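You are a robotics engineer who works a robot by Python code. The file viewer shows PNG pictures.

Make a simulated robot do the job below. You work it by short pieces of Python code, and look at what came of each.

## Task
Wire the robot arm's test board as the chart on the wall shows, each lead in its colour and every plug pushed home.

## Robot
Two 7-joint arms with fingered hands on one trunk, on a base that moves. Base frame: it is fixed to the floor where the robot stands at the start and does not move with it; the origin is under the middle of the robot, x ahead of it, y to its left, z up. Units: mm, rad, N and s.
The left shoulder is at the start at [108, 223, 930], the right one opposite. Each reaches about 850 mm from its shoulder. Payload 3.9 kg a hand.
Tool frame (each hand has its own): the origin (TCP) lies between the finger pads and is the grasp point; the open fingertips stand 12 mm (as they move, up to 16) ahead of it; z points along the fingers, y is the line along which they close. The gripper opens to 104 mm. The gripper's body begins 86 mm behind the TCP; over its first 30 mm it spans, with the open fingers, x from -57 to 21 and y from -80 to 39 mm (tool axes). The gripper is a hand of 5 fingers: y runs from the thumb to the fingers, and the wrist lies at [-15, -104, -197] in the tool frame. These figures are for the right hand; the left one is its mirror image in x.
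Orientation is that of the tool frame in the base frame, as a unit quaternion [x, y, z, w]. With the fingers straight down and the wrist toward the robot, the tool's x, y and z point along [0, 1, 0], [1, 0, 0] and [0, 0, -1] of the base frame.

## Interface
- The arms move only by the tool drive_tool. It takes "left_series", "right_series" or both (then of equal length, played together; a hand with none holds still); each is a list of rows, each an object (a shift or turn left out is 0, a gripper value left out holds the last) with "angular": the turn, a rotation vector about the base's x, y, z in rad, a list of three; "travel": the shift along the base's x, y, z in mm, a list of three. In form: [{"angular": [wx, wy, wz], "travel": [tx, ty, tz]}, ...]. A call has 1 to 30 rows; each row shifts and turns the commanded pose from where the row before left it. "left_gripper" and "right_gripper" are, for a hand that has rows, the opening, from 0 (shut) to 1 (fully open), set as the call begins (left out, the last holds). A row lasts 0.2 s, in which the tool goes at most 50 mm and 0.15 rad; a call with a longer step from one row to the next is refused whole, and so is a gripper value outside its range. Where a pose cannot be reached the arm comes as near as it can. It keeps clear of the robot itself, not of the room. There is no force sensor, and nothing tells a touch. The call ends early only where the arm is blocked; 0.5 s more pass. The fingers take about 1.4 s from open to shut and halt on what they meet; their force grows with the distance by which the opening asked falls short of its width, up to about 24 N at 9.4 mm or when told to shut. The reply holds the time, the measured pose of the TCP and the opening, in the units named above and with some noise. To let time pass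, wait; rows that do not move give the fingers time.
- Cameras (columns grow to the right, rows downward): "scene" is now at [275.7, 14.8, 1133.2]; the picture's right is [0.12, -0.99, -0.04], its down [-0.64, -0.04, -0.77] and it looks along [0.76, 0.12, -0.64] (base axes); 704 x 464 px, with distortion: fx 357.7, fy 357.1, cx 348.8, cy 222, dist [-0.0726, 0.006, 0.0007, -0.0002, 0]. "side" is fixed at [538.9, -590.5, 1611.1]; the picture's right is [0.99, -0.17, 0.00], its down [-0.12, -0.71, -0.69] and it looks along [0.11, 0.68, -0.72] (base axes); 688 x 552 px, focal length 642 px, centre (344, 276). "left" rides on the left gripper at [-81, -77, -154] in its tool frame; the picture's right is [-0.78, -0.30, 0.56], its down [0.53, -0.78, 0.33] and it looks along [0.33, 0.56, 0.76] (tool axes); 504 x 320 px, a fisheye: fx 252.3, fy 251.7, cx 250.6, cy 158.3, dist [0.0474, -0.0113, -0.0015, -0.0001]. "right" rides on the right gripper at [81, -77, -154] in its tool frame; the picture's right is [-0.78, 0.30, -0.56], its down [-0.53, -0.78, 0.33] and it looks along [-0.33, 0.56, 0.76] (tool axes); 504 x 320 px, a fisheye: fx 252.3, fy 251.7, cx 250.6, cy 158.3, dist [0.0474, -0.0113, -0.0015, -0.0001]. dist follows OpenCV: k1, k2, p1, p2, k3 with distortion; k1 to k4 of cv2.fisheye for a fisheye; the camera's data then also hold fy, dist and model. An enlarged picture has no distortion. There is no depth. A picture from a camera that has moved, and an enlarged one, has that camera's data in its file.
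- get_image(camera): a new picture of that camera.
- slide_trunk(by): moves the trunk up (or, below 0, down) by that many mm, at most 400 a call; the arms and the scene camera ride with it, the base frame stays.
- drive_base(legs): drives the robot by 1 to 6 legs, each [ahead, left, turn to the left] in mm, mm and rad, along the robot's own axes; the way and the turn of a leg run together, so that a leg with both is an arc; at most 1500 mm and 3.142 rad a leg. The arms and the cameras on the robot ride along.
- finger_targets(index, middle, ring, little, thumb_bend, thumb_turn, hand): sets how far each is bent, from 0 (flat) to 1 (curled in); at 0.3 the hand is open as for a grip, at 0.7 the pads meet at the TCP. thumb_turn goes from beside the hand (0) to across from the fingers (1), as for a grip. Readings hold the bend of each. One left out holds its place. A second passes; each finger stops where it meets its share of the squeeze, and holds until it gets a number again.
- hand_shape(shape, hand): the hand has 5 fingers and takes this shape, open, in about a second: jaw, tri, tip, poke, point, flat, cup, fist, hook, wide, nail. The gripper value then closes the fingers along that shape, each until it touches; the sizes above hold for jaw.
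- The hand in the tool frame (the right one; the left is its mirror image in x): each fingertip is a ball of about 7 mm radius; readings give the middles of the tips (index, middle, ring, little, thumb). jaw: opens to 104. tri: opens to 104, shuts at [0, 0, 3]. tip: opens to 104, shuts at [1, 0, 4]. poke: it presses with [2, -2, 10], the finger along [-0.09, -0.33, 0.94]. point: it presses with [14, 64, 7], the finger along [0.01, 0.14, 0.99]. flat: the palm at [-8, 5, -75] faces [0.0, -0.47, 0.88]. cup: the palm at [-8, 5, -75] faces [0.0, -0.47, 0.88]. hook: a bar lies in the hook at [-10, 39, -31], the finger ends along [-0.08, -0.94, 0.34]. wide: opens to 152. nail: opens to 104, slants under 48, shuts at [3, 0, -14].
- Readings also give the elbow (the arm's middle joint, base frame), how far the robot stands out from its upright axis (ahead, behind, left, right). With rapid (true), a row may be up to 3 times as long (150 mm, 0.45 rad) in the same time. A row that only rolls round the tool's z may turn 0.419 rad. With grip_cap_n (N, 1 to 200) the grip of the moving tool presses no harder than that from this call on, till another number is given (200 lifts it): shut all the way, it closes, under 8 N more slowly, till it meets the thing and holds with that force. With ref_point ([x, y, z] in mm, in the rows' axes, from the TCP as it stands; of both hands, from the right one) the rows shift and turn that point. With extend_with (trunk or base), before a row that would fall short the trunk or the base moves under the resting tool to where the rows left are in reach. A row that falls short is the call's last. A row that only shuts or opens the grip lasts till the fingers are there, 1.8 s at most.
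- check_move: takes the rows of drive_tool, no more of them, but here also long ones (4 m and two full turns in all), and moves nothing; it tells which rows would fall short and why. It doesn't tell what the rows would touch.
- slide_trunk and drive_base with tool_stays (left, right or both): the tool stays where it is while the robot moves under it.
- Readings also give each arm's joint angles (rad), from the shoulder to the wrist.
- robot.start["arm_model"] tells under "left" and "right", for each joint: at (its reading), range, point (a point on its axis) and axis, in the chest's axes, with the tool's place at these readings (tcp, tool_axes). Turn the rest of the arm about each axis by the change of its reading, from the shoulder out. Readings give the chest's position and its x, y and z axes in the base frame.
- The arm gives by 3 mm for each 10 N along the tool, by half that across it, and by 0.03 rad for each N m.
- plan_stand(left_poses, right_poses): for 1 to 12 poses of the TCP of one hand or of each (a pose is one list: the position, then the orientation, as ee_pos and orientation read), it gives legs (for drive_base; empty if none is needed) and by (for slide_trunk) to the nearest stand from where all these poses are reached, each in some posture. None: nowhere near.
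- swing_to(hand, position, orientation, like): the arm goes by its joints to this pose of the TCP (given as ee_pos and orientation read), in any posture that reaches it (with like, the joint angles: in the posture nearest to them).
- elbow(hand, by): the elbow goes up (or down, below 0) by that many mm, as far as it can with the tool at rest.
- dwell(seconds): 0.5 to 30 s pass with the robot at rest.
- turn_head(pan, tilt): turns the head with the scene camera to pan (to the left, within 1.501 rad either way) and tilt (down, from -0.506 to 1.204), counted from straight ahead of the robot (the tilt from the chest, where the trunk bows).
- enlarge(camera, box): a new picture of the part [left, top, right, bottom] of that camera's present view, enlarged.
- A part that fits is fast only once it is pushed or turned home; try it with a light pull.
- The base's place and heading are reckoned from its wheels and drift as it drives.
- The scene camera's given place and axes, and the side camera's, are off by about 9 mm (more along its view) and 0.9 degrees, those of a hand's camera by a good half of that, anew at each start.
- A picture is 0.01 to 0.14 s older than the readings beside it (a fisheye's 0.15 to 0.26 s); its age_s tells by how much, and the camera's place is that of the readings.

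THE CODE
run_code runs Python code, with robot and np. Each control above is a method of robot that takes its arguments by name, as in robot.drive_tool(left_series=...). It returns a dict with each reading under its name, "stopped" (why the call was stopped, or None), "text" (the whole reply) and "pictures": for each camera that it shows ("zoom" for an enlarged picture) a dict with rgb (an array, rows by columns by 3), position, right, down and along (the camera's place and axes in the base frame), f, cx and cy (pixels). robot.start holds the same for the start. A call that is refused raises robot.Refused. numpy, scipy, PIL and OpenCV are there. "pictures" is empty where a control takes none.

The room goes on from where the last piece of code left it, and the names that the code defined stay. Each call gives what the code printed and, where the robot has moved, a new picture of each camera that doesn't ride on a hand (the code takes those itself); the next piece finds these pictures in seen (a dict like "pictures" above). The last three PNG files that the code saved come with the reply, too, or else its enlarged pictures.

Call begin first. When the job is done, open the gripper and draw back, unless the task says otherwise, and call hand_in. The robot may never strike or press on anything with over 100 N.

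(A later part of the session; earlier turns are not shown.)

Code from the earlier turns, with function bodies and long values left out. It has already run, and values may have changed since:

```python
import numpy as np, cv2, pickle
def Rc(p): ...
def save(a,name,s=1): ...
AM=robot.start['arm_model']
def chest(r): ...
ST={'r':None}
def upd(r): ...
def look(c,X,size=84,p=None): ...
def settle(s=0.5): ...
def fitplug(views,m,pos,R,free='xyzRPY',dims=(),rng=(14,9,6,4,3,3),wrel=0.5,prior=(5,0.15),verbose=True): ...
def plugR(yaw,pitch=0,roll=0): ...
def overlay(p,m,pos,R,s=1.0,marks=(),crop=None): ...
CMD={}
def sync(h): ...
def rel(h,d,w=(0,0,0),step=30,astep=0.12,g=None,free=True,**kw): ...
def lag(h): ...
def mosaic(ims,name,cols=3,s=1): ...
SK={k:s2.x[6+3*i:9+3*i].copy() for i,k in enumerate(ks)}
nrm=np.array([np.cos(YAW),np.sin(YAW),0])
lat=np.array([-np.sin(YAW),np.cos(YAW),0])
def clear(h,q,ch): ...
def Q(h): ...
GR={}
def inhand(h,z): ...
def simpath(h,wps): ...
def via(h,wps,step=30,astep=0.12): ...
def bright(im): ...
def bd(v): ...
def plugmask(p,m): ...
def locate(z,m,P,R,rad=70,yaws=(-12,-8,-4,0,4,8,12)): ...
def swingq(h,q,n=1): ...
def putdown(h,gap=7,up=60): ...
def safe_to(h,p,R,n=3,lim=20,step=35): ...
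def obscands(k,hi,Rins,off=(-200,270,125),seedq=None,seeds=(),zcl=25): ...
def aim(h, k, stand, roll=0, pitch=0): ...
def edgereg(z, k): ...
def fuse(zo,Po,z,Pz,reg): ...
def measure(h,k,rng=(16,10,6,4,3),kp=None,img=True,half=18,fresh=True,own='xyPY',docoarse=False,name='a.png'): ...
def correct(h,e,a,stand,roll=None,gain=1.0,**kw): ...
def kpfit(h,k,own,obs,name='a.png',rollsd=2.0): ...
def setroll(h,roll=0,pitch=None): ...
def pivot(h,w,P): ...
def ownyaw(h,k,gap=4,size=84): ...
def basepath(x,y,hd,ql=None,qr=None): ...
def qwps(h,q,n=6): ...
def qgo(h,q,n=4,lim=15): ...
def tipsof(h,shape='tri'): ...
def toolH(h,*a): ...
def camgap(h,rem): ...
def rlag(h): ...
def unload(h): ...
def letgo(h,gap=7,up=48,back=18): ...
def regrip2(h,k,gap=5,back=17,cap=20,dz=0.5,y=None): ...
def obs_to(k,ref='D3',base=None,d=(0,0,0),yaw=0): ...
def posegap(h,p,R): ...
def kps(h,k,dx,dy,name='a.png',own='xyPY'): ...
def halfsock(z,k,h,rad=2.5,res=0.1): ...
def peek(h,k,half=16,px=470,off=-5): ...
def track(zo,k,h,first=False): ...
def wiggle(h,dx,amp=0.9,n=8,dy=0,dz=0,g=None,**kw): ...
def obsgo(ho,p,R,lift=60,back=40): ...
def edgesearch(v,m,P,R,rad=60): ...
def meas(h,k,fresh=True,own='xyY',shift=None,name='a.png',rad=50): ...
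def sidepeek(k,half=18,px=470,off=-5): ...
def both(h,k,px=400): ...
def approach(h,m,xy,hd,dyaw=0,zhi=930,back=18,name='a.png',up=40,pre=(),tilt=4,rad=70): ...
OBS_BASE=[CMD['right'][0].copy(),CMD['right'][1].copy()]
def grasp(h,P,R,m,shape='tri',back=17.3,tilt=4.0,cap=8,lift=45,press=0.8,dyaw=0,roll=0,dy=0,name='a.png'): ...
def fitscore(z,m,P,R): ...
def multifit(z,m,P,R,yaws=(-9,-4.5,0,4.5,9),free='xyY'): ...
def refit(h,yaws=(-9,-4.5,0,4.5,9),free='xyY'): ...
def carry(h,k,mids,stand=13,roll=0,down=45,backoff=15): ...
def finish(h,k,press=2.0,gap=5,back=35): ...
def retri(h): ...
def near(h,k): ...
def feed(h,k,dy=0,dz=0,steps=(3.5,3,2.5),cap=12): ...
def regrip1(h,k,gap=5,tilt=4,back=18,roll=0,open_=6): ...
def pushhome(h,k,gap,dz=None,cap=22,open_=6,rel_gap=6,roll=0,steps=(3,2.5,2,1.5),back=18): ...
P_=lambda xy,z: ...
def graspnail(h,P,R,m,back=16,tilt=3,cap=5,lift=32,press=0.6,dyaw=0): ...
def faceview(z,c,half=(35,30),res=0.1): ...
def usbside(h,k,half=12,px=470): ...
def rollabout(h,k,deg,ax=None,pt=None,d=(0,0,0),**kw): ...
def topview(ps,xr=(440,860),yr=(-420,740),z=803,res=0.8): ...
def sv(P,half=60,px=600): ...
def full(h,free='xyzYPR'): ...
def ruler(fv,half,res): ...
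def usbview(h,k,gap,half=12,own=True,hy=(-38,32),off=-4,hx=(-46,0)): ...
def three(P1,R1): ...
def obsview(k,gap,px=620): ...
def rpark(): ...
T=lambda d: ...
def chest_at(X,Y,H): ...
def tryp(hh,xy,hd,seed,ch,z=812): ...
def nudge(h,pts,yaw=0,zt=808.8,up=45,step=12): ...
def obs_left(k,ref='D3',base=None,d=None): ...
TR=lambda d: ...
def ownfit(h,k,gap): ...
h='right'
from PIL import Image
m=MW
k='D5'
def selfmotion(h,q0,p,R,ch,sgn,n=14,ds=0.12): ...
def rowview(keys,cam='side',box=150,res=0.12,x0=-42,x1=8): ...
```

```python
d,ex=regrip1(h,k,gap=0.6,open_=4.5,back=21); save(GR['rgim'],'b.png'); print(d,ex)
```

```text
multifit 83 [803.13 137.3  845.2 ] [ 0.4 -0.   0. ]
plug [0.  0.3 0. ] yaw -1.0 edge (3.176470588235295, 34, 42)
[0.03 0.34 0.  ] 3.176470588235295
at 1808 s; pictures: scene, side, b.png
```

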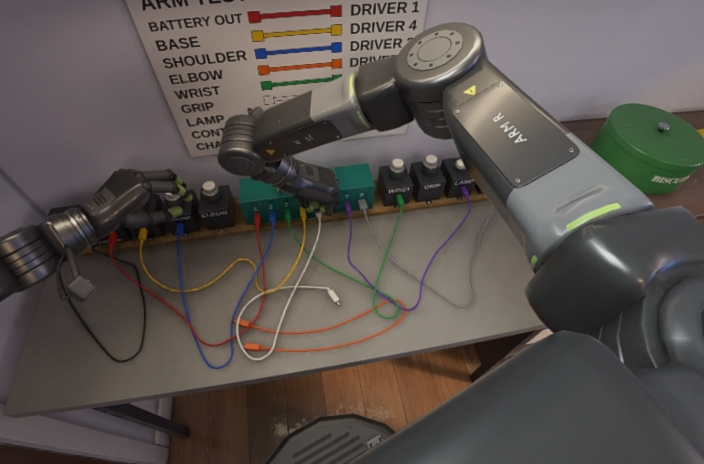

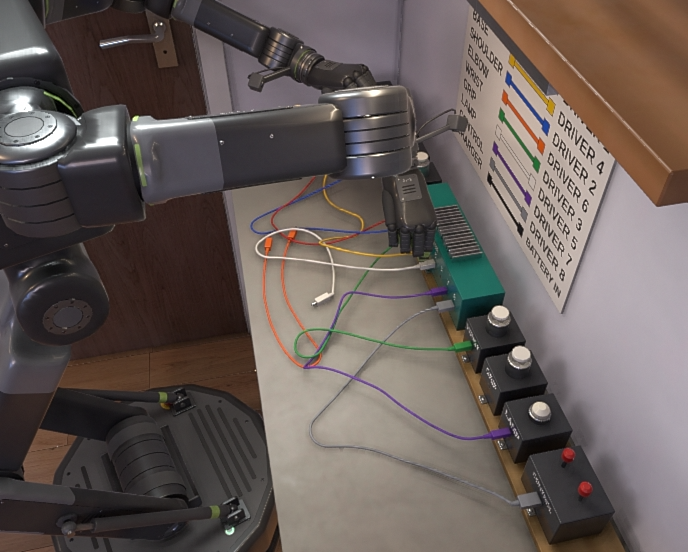

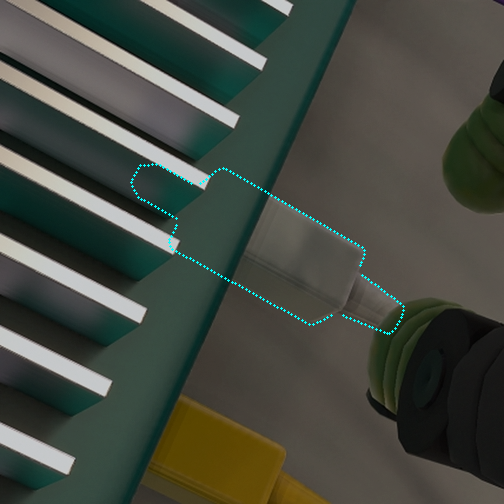

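```python
regrip2(h,k,gap=0.6+ex,back=19,dz=0.5,cap=22,y=d[1]); ims=[both(h,k)]
for s in (2.5,2,1.2):
    wiggle(h,s,amp=0.6); ims.append(both(h,k))
    if bd(lag(h))[0]<-5.3: break
unload(h); letgo(h,gap=4.5,up=55,back=35); mosaic(ims,'b.png',cols=4)
retri(h)
save(rowview(['D4','D5','D7'],box=115),'a.png')
```

```text
lag [-0.3  0.8  0.8] w 6.6 s 0.22
  lag [-1.2  1.1 -0.7] w 6.5 s 0.26
  lag [-2.8  1.2 -0.6] w 6.4 s 0.26
  lag [-3.5  0.9 -1. ] w 6.4 s 0.31
at 1828 s; pictures: scene, side, b.png, a.png
```

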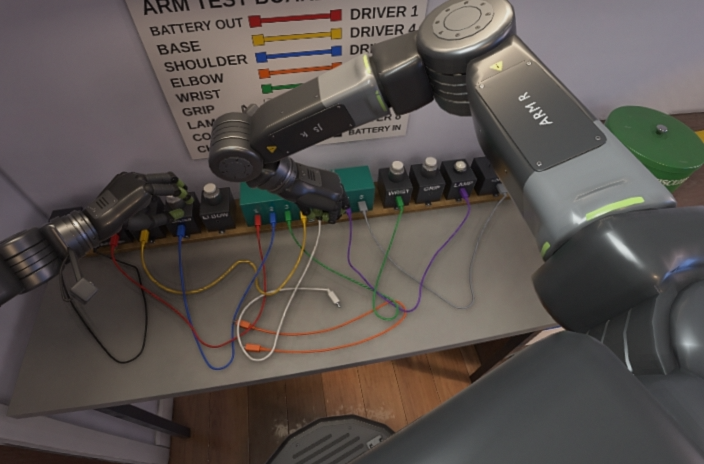

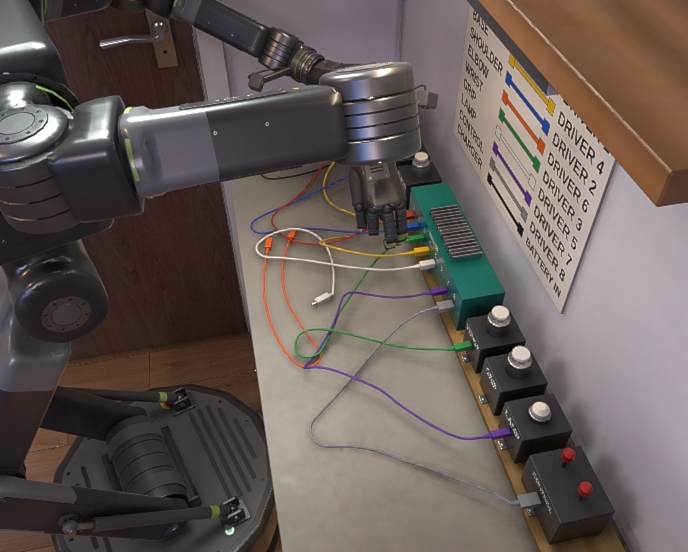

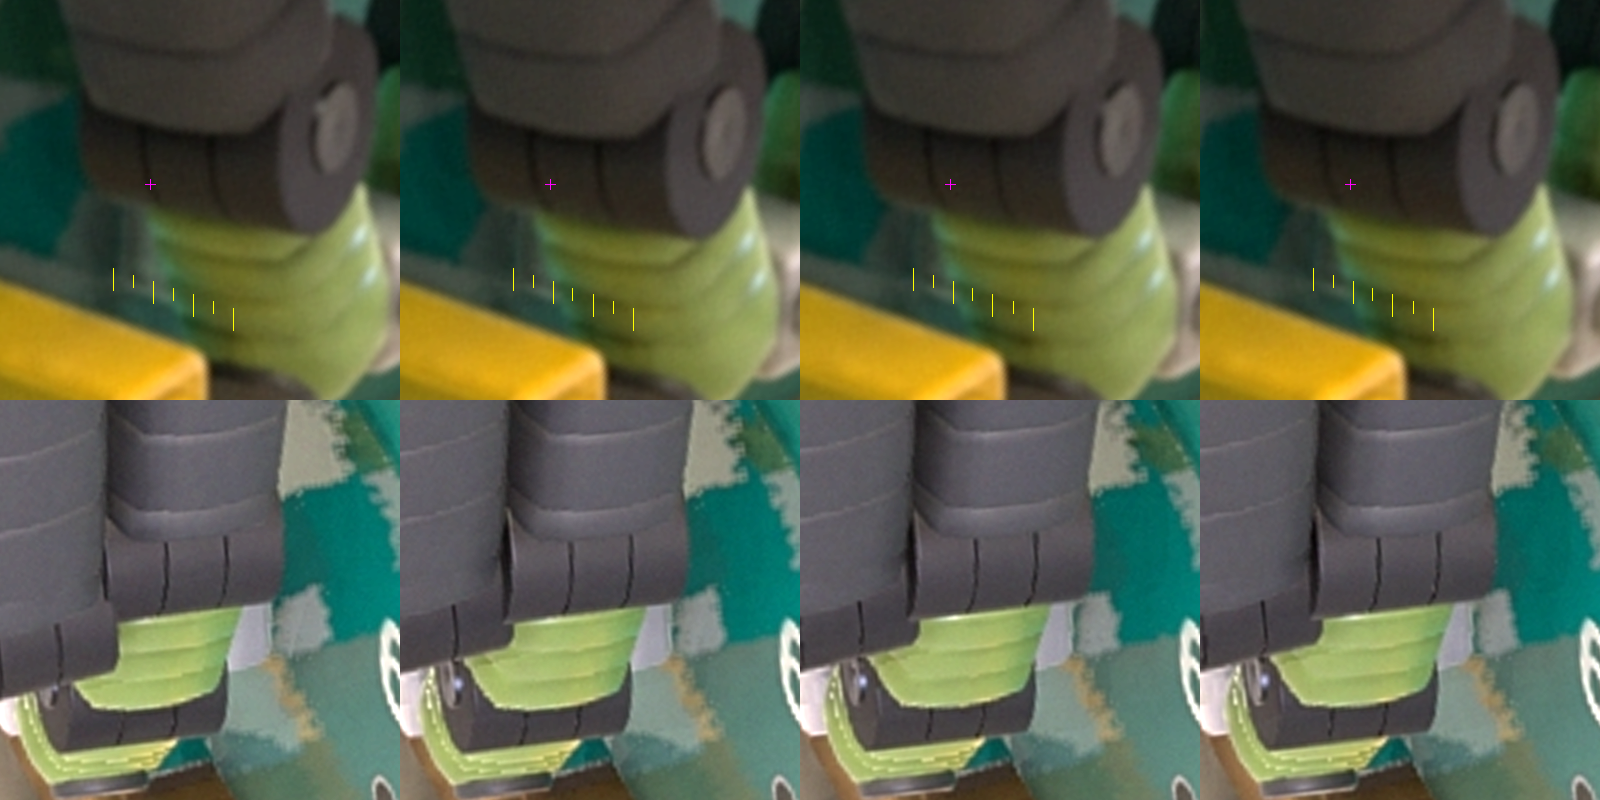

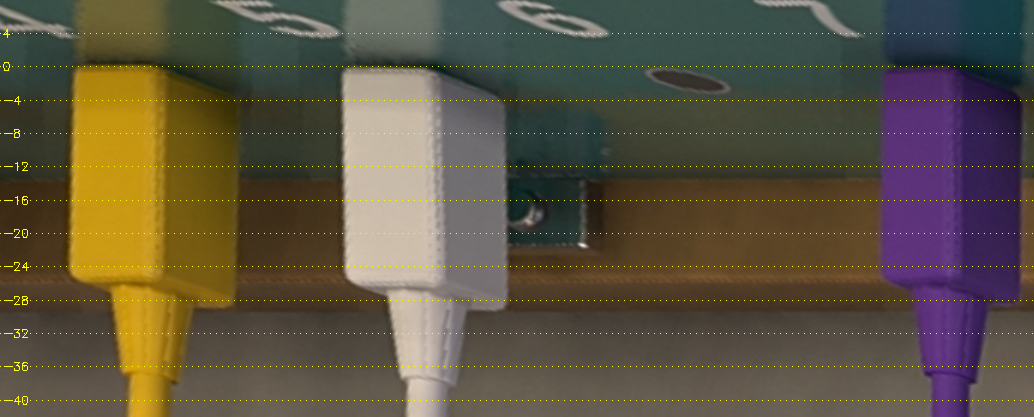

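```python
wps=[([680,130,920],TR(-20)),([612,150,880],TR(-75))]
if simpath(h,wps): via(h,wps)
upd(robot.hand_shape(shape='poke',hand=h)); settle()
ps=[look(h,[610,135,804],140),look(h,[610,135,804],220)]
im=topview(ps,xr=(520,700),yr=(40,260),res=0.22,z=808); Image.fromarray(bright(im)).save('a.png')
```

```text
[(92, (86, 'shelf'), np.float64(0.0)), (82, (109, 'back'), np.float64(0.0))] [ 1.45  0.47 -1.89  1.49 -1.11  1.54  1.05] ['every row is in reach']
at 1833 s; pictures: scene, side, a.png
```

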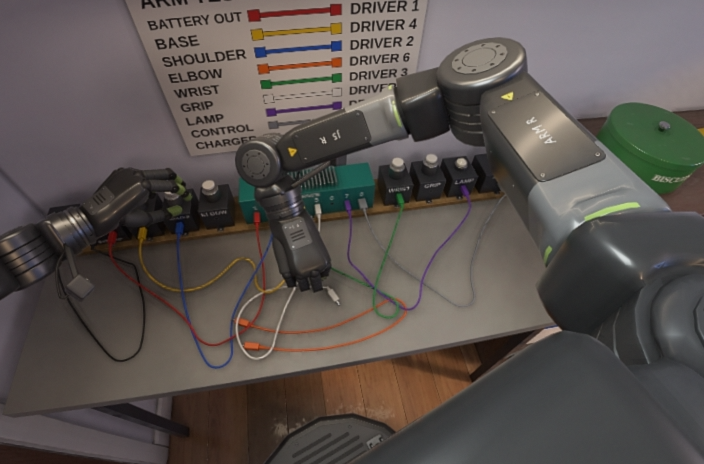

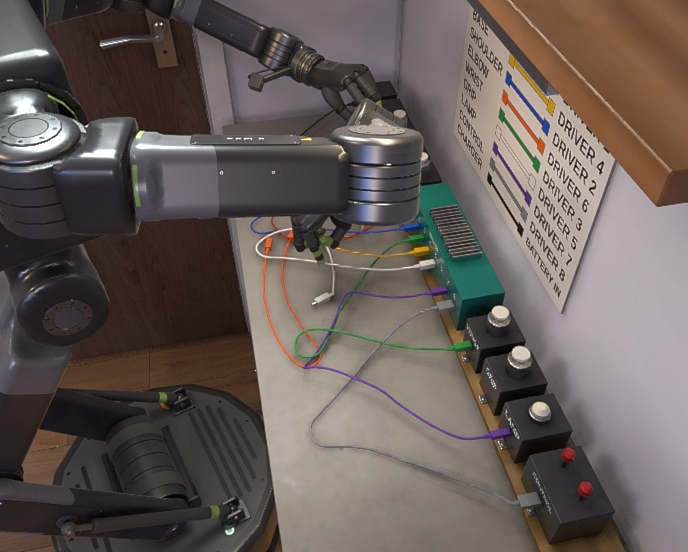

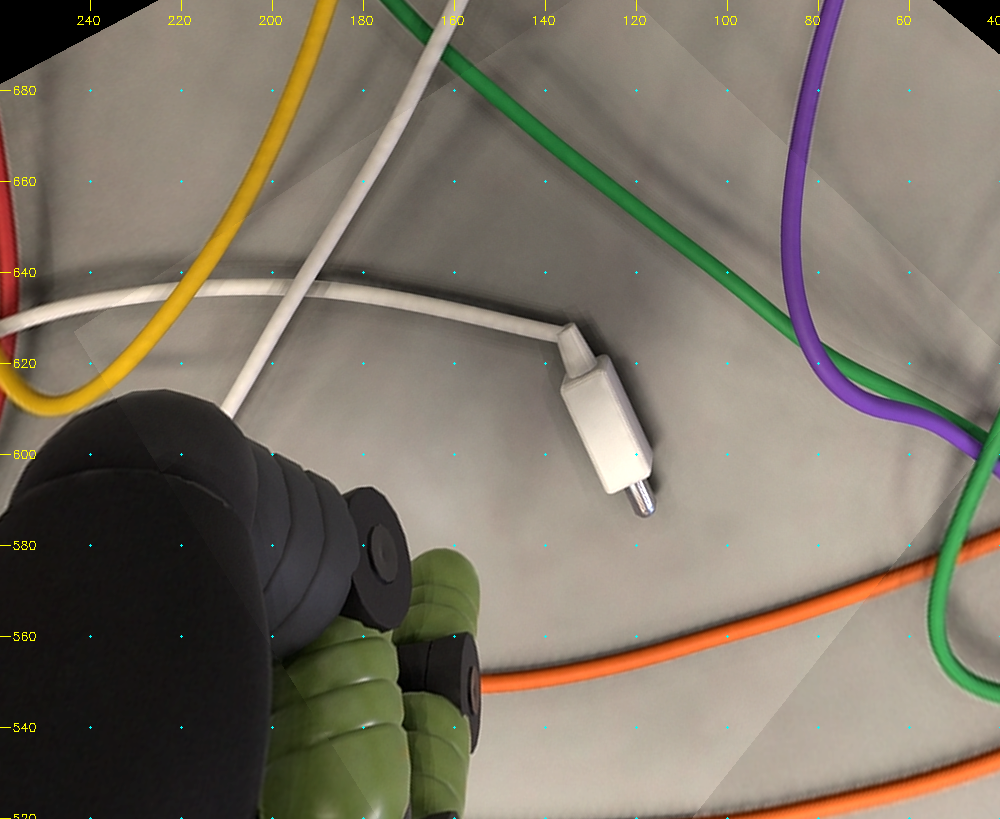

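```python
nudge(h,[(591,142),(593,130),(597,121),(604,114),(611,111)],yaw=np.radians(-75),up=50,step=8)
wps=[([600,150,880],TR(-75))]
via(h,wps); settle()
ps=[look(h,[610,125,804],140),look(h,[610,135,804],220)]
im=topview(ps,xr=(520,700),yr=(40,260),res=0.22,z=808); Image.fromarray(bright(im)).save('a.png')
```

```text
[(98, (115, 'table'), np.float64(0.0)), (105, (65, 'table'), np.float64(0.0)), (107, (65, 'table'), np.float64(0.0)), (118, (65, 'table'), np.float64(0.0)), (125, (65, 'table'), np.float64(0.0)), (130, (65, 'table'), np.float64(0.0)), (132, (75, 'table'), np.float64(0.0))] [ 1.47  0.58 -1.97  1.58 -1.1   1.46  0.95] ['every row is in reach']
lag [1.24 0.36 0.3 ]
at 1842 s; pictures: scene, side, a.png
```

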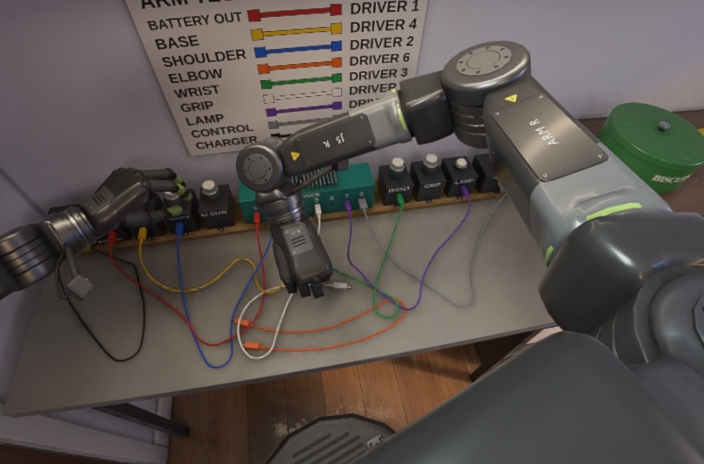

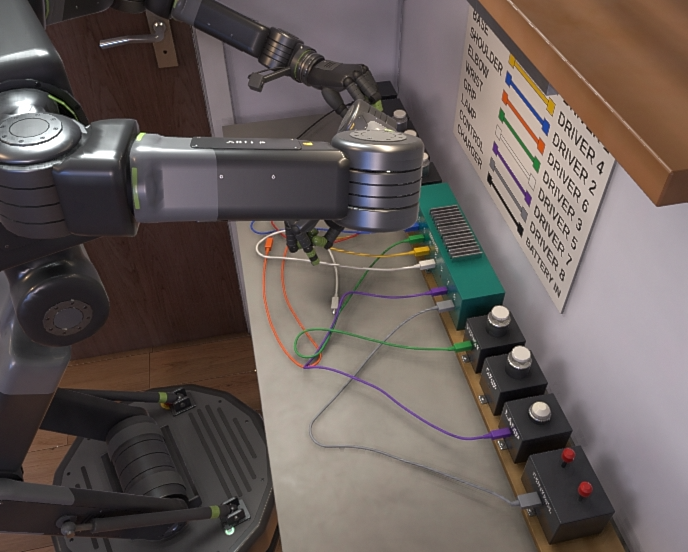

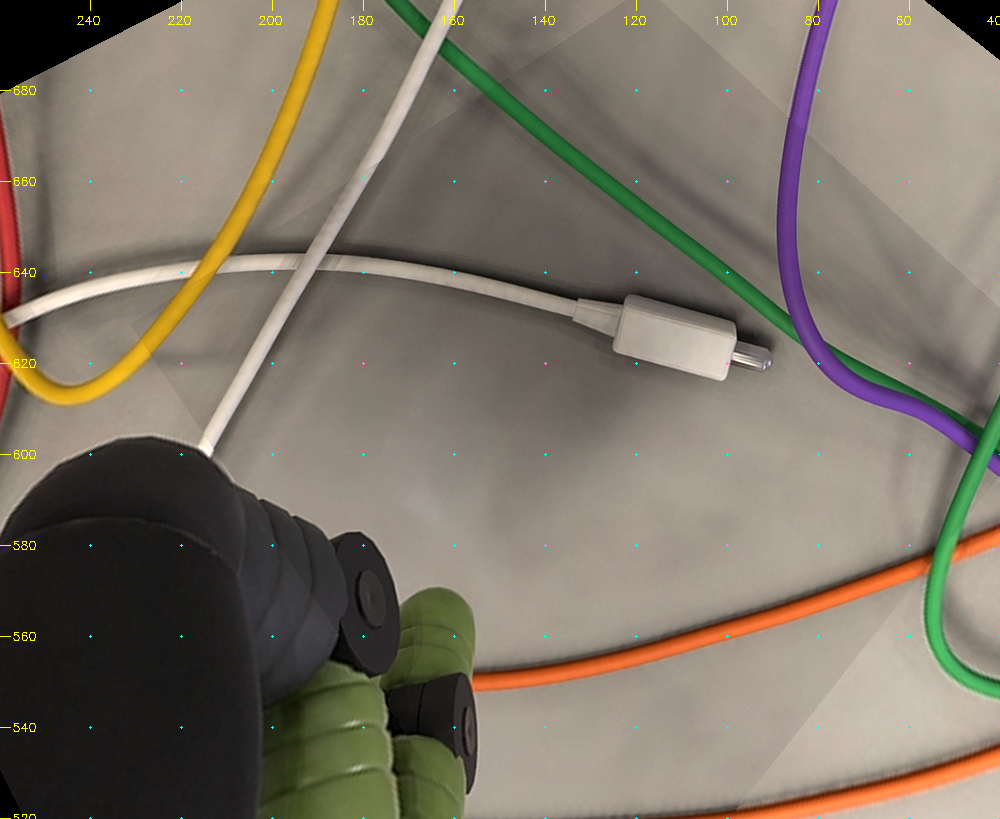

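```python
nudge(h,[(646,136),(638,130),(631,128),(626,127)],yaw=np.radians(-75),up=50,step=6)
via(h,[([600,150,880],TR(-75))]); settle()
ps=[look(h,[610,125,804],140),look(h,[610,135,804],220)]
im=topview(ps,xr=(520,700),yr=(40,260),res=0.22,z=808); Image.fromarray(bright(im)).save('a.png')
```

```text
[(99, (104, 'boxes'), np.float64(0.0)), (105, (66, 'table'), np.float64(0.0)), (106, (66, 'table'), np.float64(0.0)), (111, (66, 'table'), np.float64(0.0)), (113, (66, 'table'), np.float64(0.0)), (114, (76, 'table'), np.float64(0.0))] [ 1.45  0.53 -1.93  1.49 -1.09  1.5   0.93] ['every row is in reach']
lag [ 0.54 -0.2   0.4 ]
at 1849 s; pictures: scene, side, a.png
```

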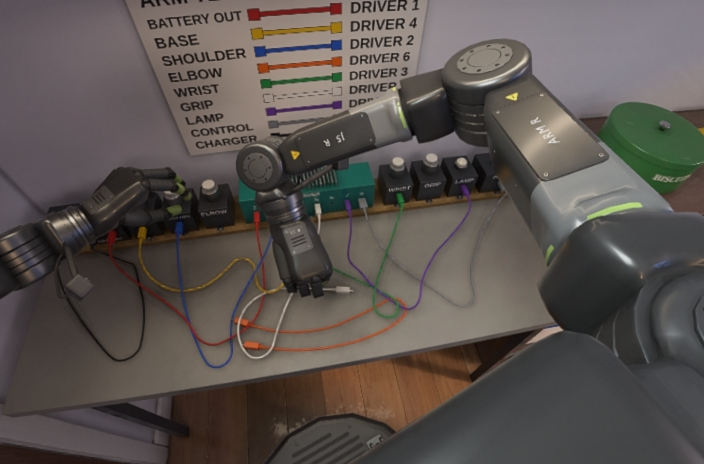

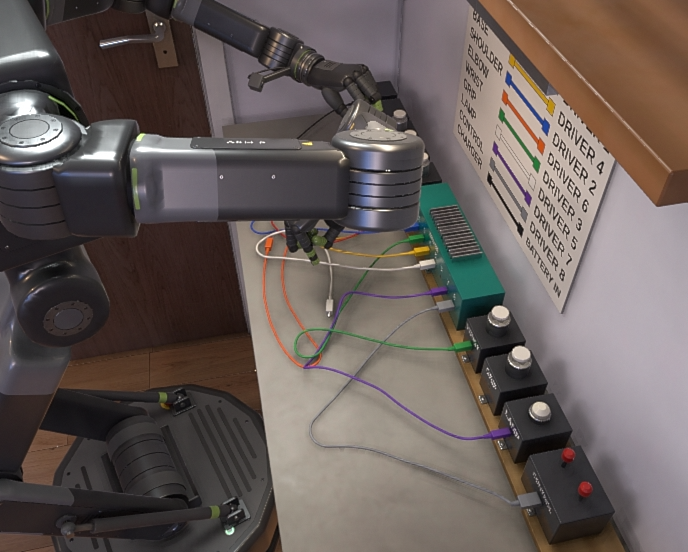

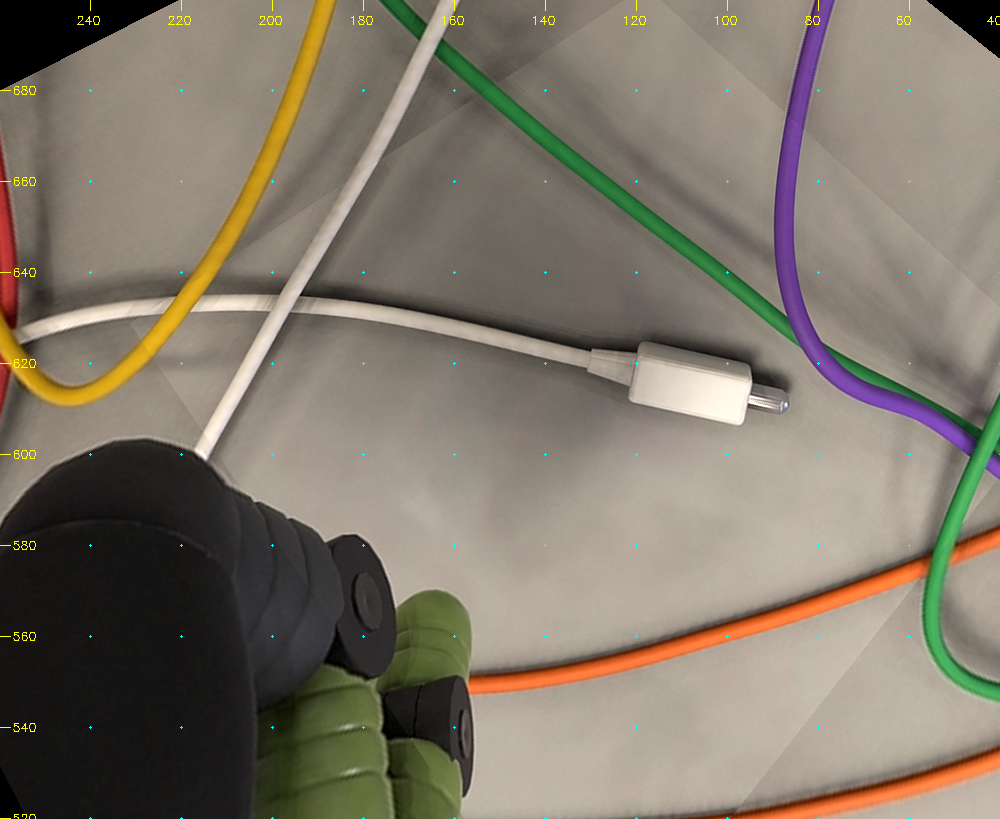

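```python
upd(robot.hand_shape(shape='tri',hand=h)); rel(h,[0,0,0],g=18/104,grip_cap_n=8)
print(AM['right']['range'])
P1,R1=approach(h,m,(613,95),-101,dyaw=3,zhi=880)
```

```text
[[-1.15192, 2.96706], [-0.40143, 2.56563], [-2.56563, 2.56563], [0.03491, 2.51327], [-2.86234, 2.86234], [-2.00713, 2.00713], [-3.00197, 3.00197]]
[(108, (125, 'back'), np.float64(0.0)), (155, (103, 'table'), np.float64(0.1))] [ 1.44  0.63 -1.94  1.54 -1.03  1.34  1.23] ['every row is in reach']
fit n 97 inl 0.81 pos [613.7  94.  804.5] ypr [-101.81   -0.      0.  ] {}
[ 1.44  0.64 -1.94  1.55 -1.05  1.34  1.25] (np.float64(30.843787897762013), 'table')
at 1855 s; pictures: scene, side, a.png
```

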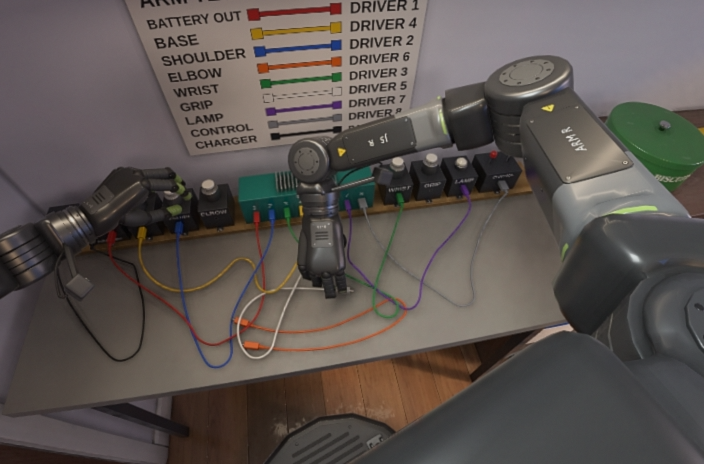

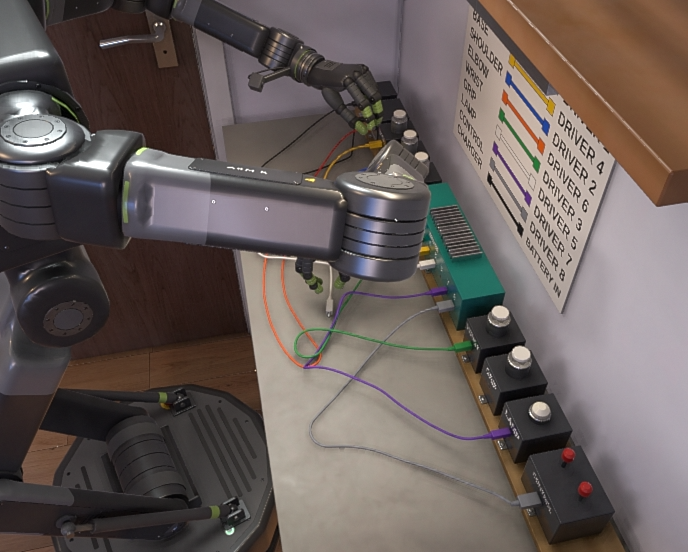

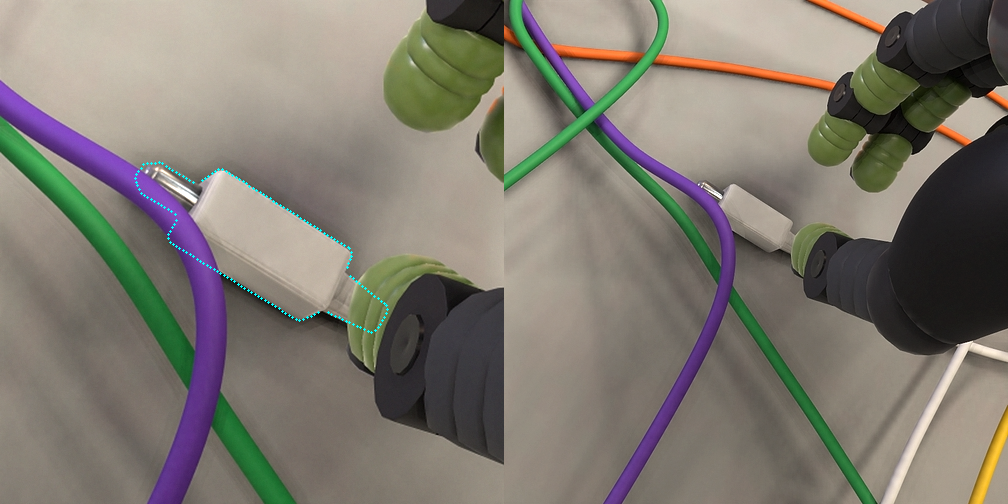

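```python
grasp(h,P1,R1,m,back=17.8,tilt=4,lift=60)
```

```text
descend [(810.0, 0.1), (808.5, -0.1), (807.0, 1.2), (805.5, 2.5), (804.0, 4.0)] contact 808.0
fit n 46 inl 0.87 pos [604.5  101.15 804.5 ] ypr [-103.15   -0.      0.  ] {}
width 10.1
multifit 40 [604.32  98.66 861.72] [-107.4   -0.     0.1]
[-12.84  19.47 197.63]
at 1864 s; pictures: scene, side, a.png
```

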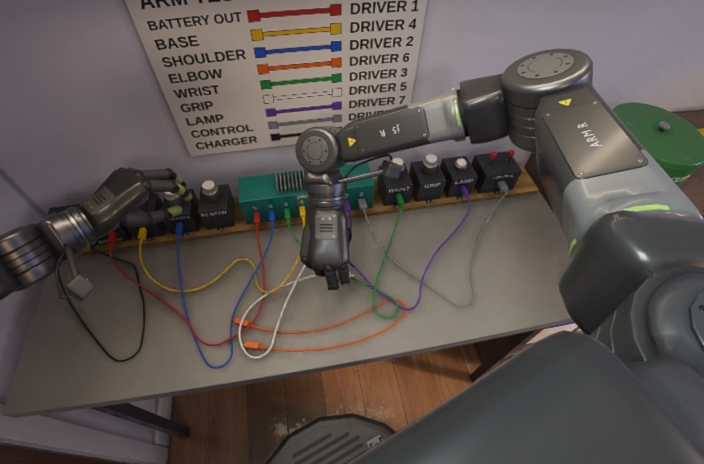

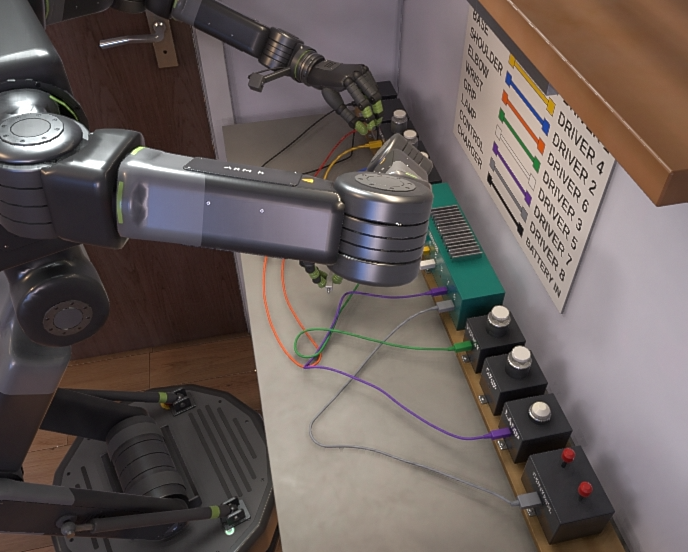

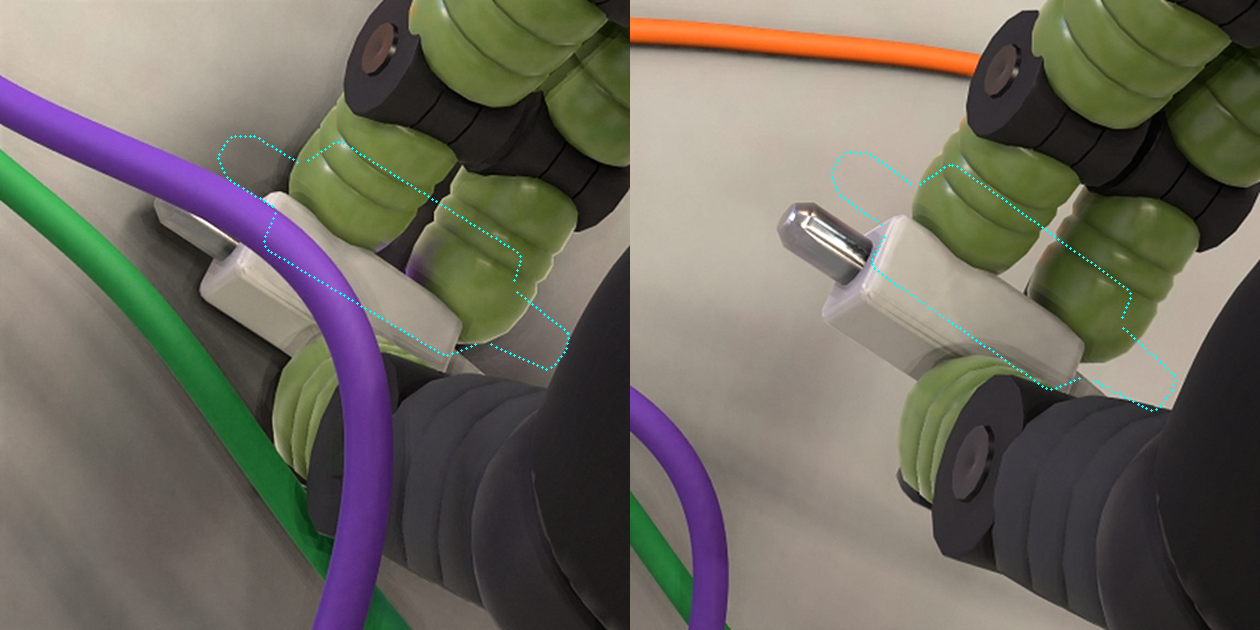

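```python
z=look(h,CMD[h][0]+CMD[h][1]@np.array([8,0,6]),84); P,R=inhand(h,z)
P2,R2,info=fitplug([z],m,np.r_[612.5,94.5,P[2]],plugR(np.radians(-103)),free='xyY',rng=(9,6,4,3),verbose=True)
GR[h].update(p=Rc(z).T@(P2-z['position']),R=Rc(z).T@R2); print(GR[h]['p'],ST['r'][h+'_width'])
save(overlay(dict(z,rgb=bright(z['rgb'])),m,P2,R2,1.25),'a.png')
k='GR'; ch=chest(ST['r'])
po,Ro=obs_left(k,'BASE',OBS_BASE,d=-lat*15+[0,0,5]); print(po,CMD['left'][0])
```

```text
fit n 87 inl 0.94 pos [611.8   93.88 861.72] ypr [-105.9   -0.     0. ] {}
[-17.88  24.27 192.13] 9.2
[737.95 145.31 917.15] [732.91 369.41 976.61]
at 1864 s; pictures: a.png
```

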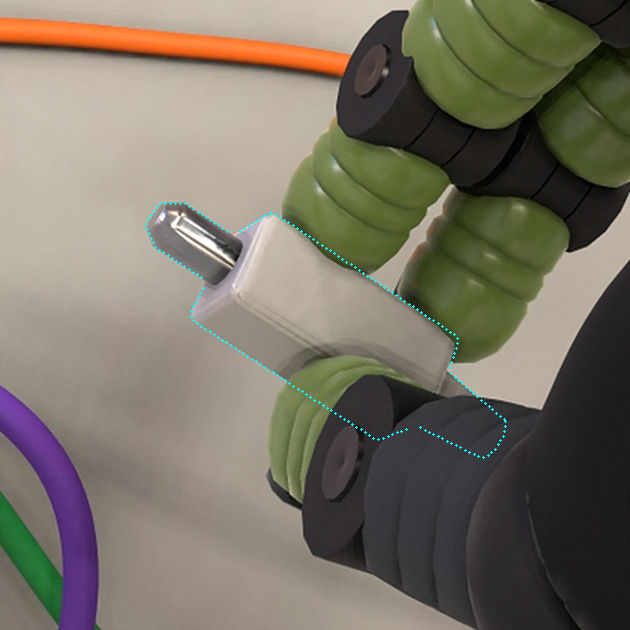

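```python
rel(h,[0,0,0],g=0.0,grip_cap_n=10)
wps=[([612,70,900],TR(-90)),([625,-10,905],TR(-70))]
if simpath(h,wps): via(h,wps,step=20)
settle(); print(ST['r'][h+'_width'])
z1=look('scene',[600,150,805],260); z2=look('side',[620,120,805],260)
mosaic([z1['rgb'],z2['rgb']],'a.png')
```

```text
[(178, (128, 'back'), np.float64(0.0)), (209, (124, 'shelf'), np.float64(0.0))] [ 1.59  0.89 -2.    1.78 -1.21  1.64  0.84] ['every row is in reach']
9.0
at 1867 s; pictures: scene, side, a.png
```

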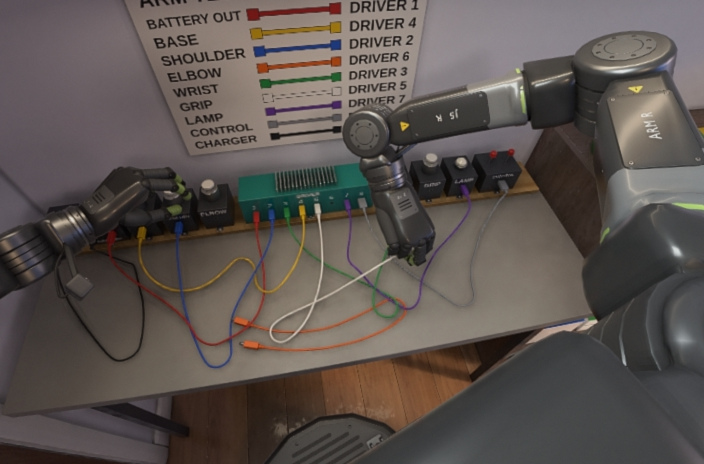

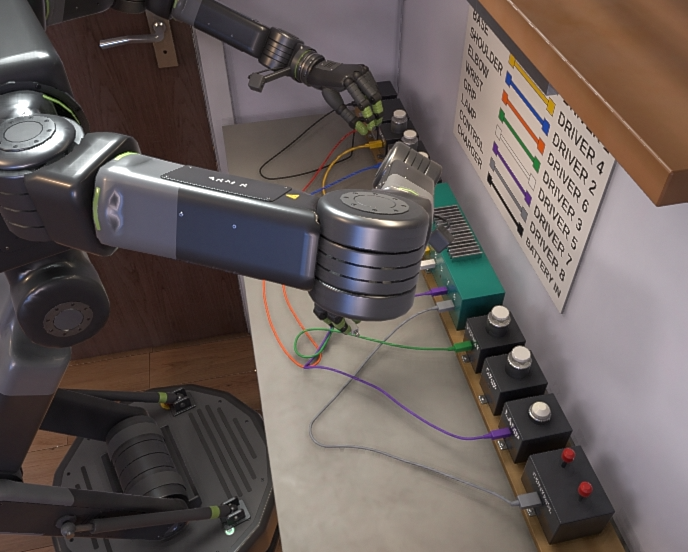

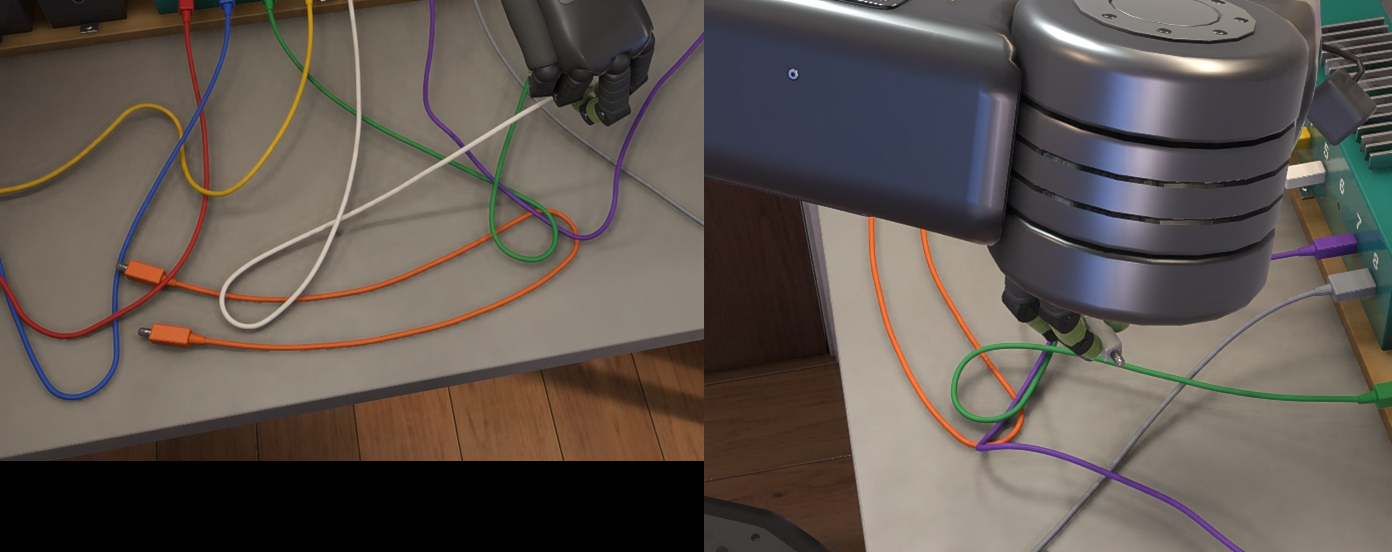

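```python
wps=[([640,-80,895],TR(-50)),([690,-115,890],TR(-15))]
if simpath(h,wps): via(h,wps,step=15)
settle(); print(ST['r'][h+'_width'])
z1=look('scene',[620,80,805],260); im=refit(h,yaws=(-4,0,4))
mosaic([z1['rgb'],im],'a.png')
```

```text
[(252, (125, 'shelf'), np.float64(0.0)), (285, (105, 'back'), np.float64(0.0))] [ 1.68  1.04 -2.17  1.89 -1.81  1.71 -0.05] ['every row is in reach']
8.2
multifit 109 [ 706.89 -118.96  882.45] [-19.2   0.   -0. ]
[-17.92  24.49 192.  ]
at 1871 s; pictures: scene, side, a.png
```

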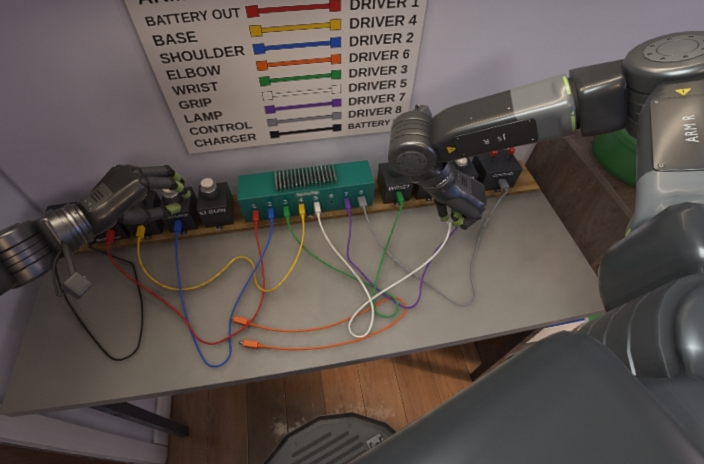

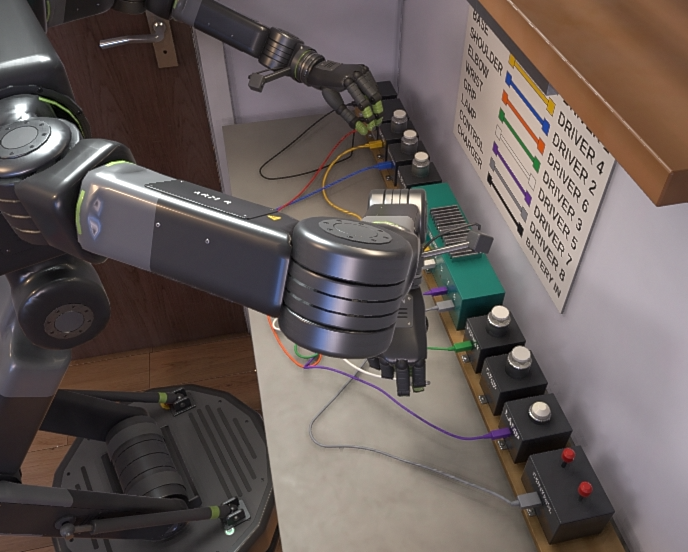

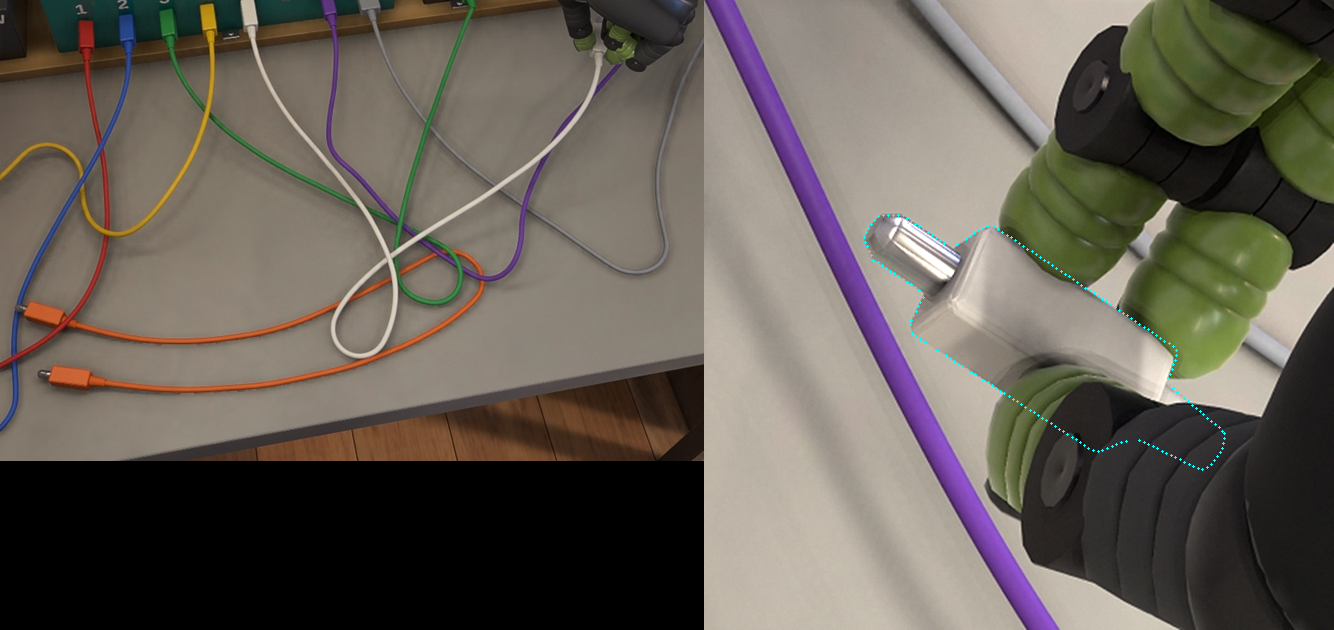

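```python
sync('left')
w1=(np.array([733,300,985.]),Ro); w2=(po+[-15,20,60],Ro)
if simpath('left',[w1,w2,(po,Ro)]):
    for w in (w1,w2,(po,Ro)):
        via('left',[w],step=25); c=clear('left',Q('left'),chest(ST['r'])); print(Q('left'),c)
        assert c[0]>15
    e,a=carry(h,k,[],stand=12,down=30)
```

```text
[(236, (26, 'left'), np.float64(0.0)), (110, (22, 'handle'), np.float64(0.0)), (113, (52, 'handle'), np.float64(0.0))] [ 0.98  0.26 -1.49  1.41  0.24  0.02  0.74] ['every row is in reach']
[ 1.28  0.62 -1.68  1.55  0.34  0.25  0.92] (np.float64(25.51186247515095), 'handle')
[ 1.09  0.37 -1.5   1.63  0.29 -0.09  0.8 ] (np.float64(45.13974990504441), 'handle')
[ 0.97  0.26 -1.48  1.42  0.23  0.02  0.74] (np.float64(46.74804781617544), 'boxes')
hand ypr [5.8 4.2 0.1]
[(126, (67, 'back'), np.float64(0.0)), (109, (42, 'boxes'), np.float64(0.1))] [ 1.64  0.97 -2.23  1.69 -2.01  1.5  -0.44] ['every row is in reach']
sock 0.84 tip [-10.24   2.3    0.04] ypr [ 1.1 -0.2  0.2] own shift [ 0.1  1.  -0.5] edge (2.8, 42, 42) w 8.1 depth 190.4
at 1879 s; pictures: scene, side, a.png
```

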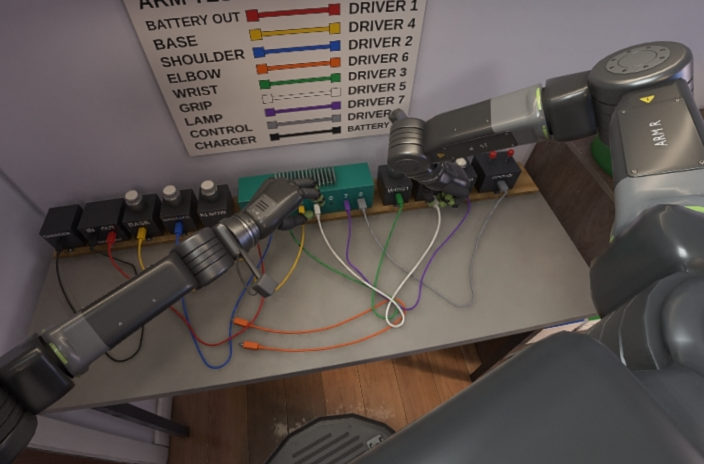

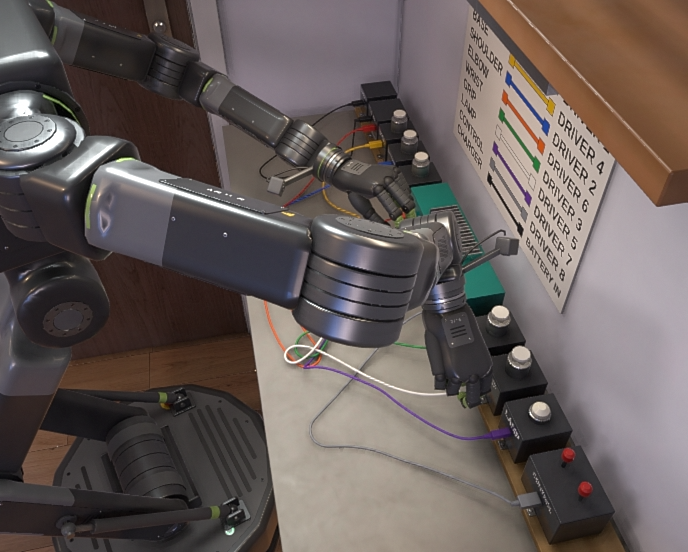

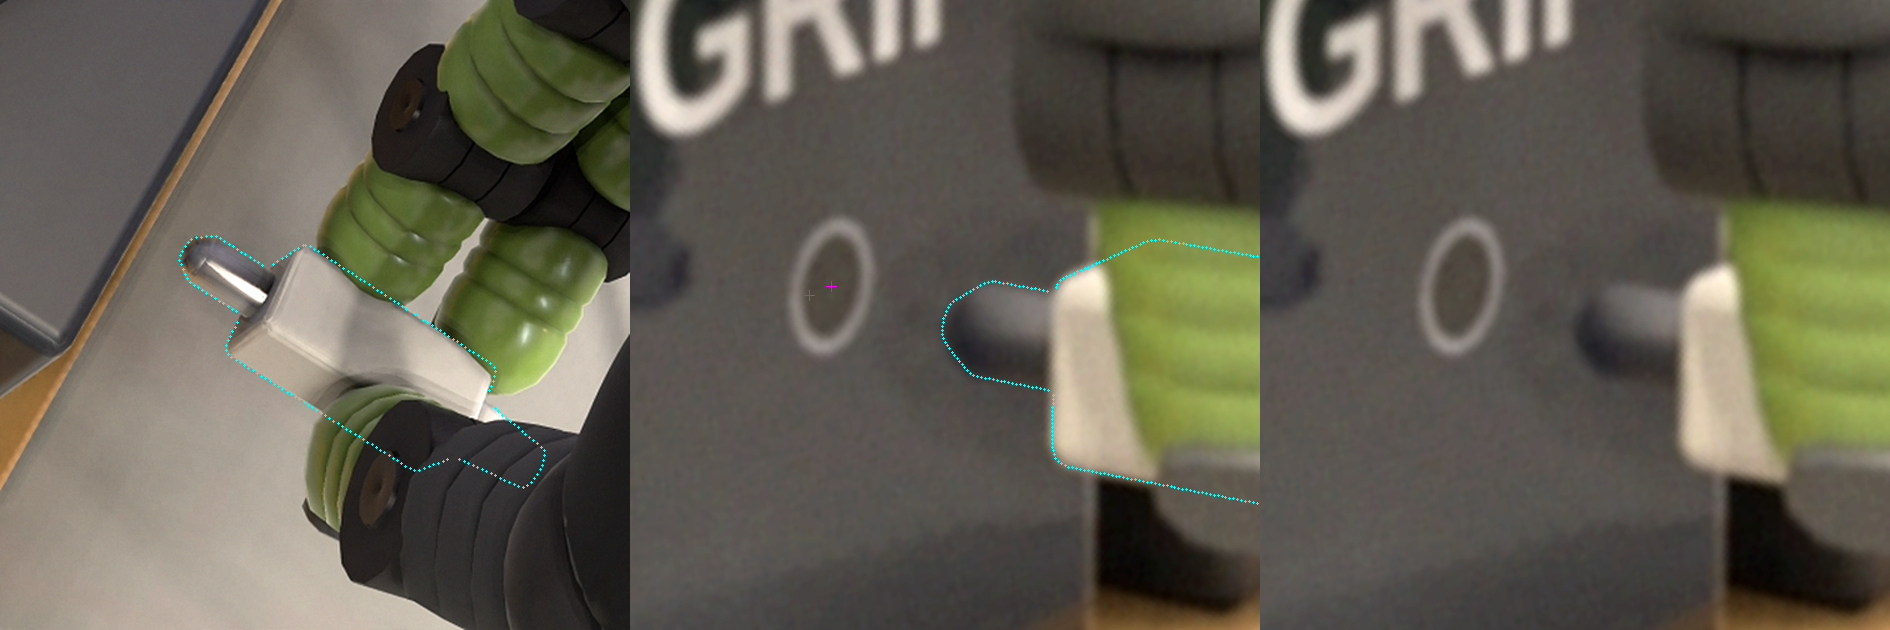

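```python
e=np.array([-10.24,1.8,-0.35]); correct(h,e,a*0,2.6); e,a=meas(h,k,rad=30)
```

```text
sock 0.45 tip [-2.19  0.91  0.83] ypr [ 0.7 -0.2  0.2] own shift [ 0.1  1.3 -0.7] edge (3.5, 42, 42) w 8.1 depth 190.4
at 1880 s; pictures: scene, side, a.png
```

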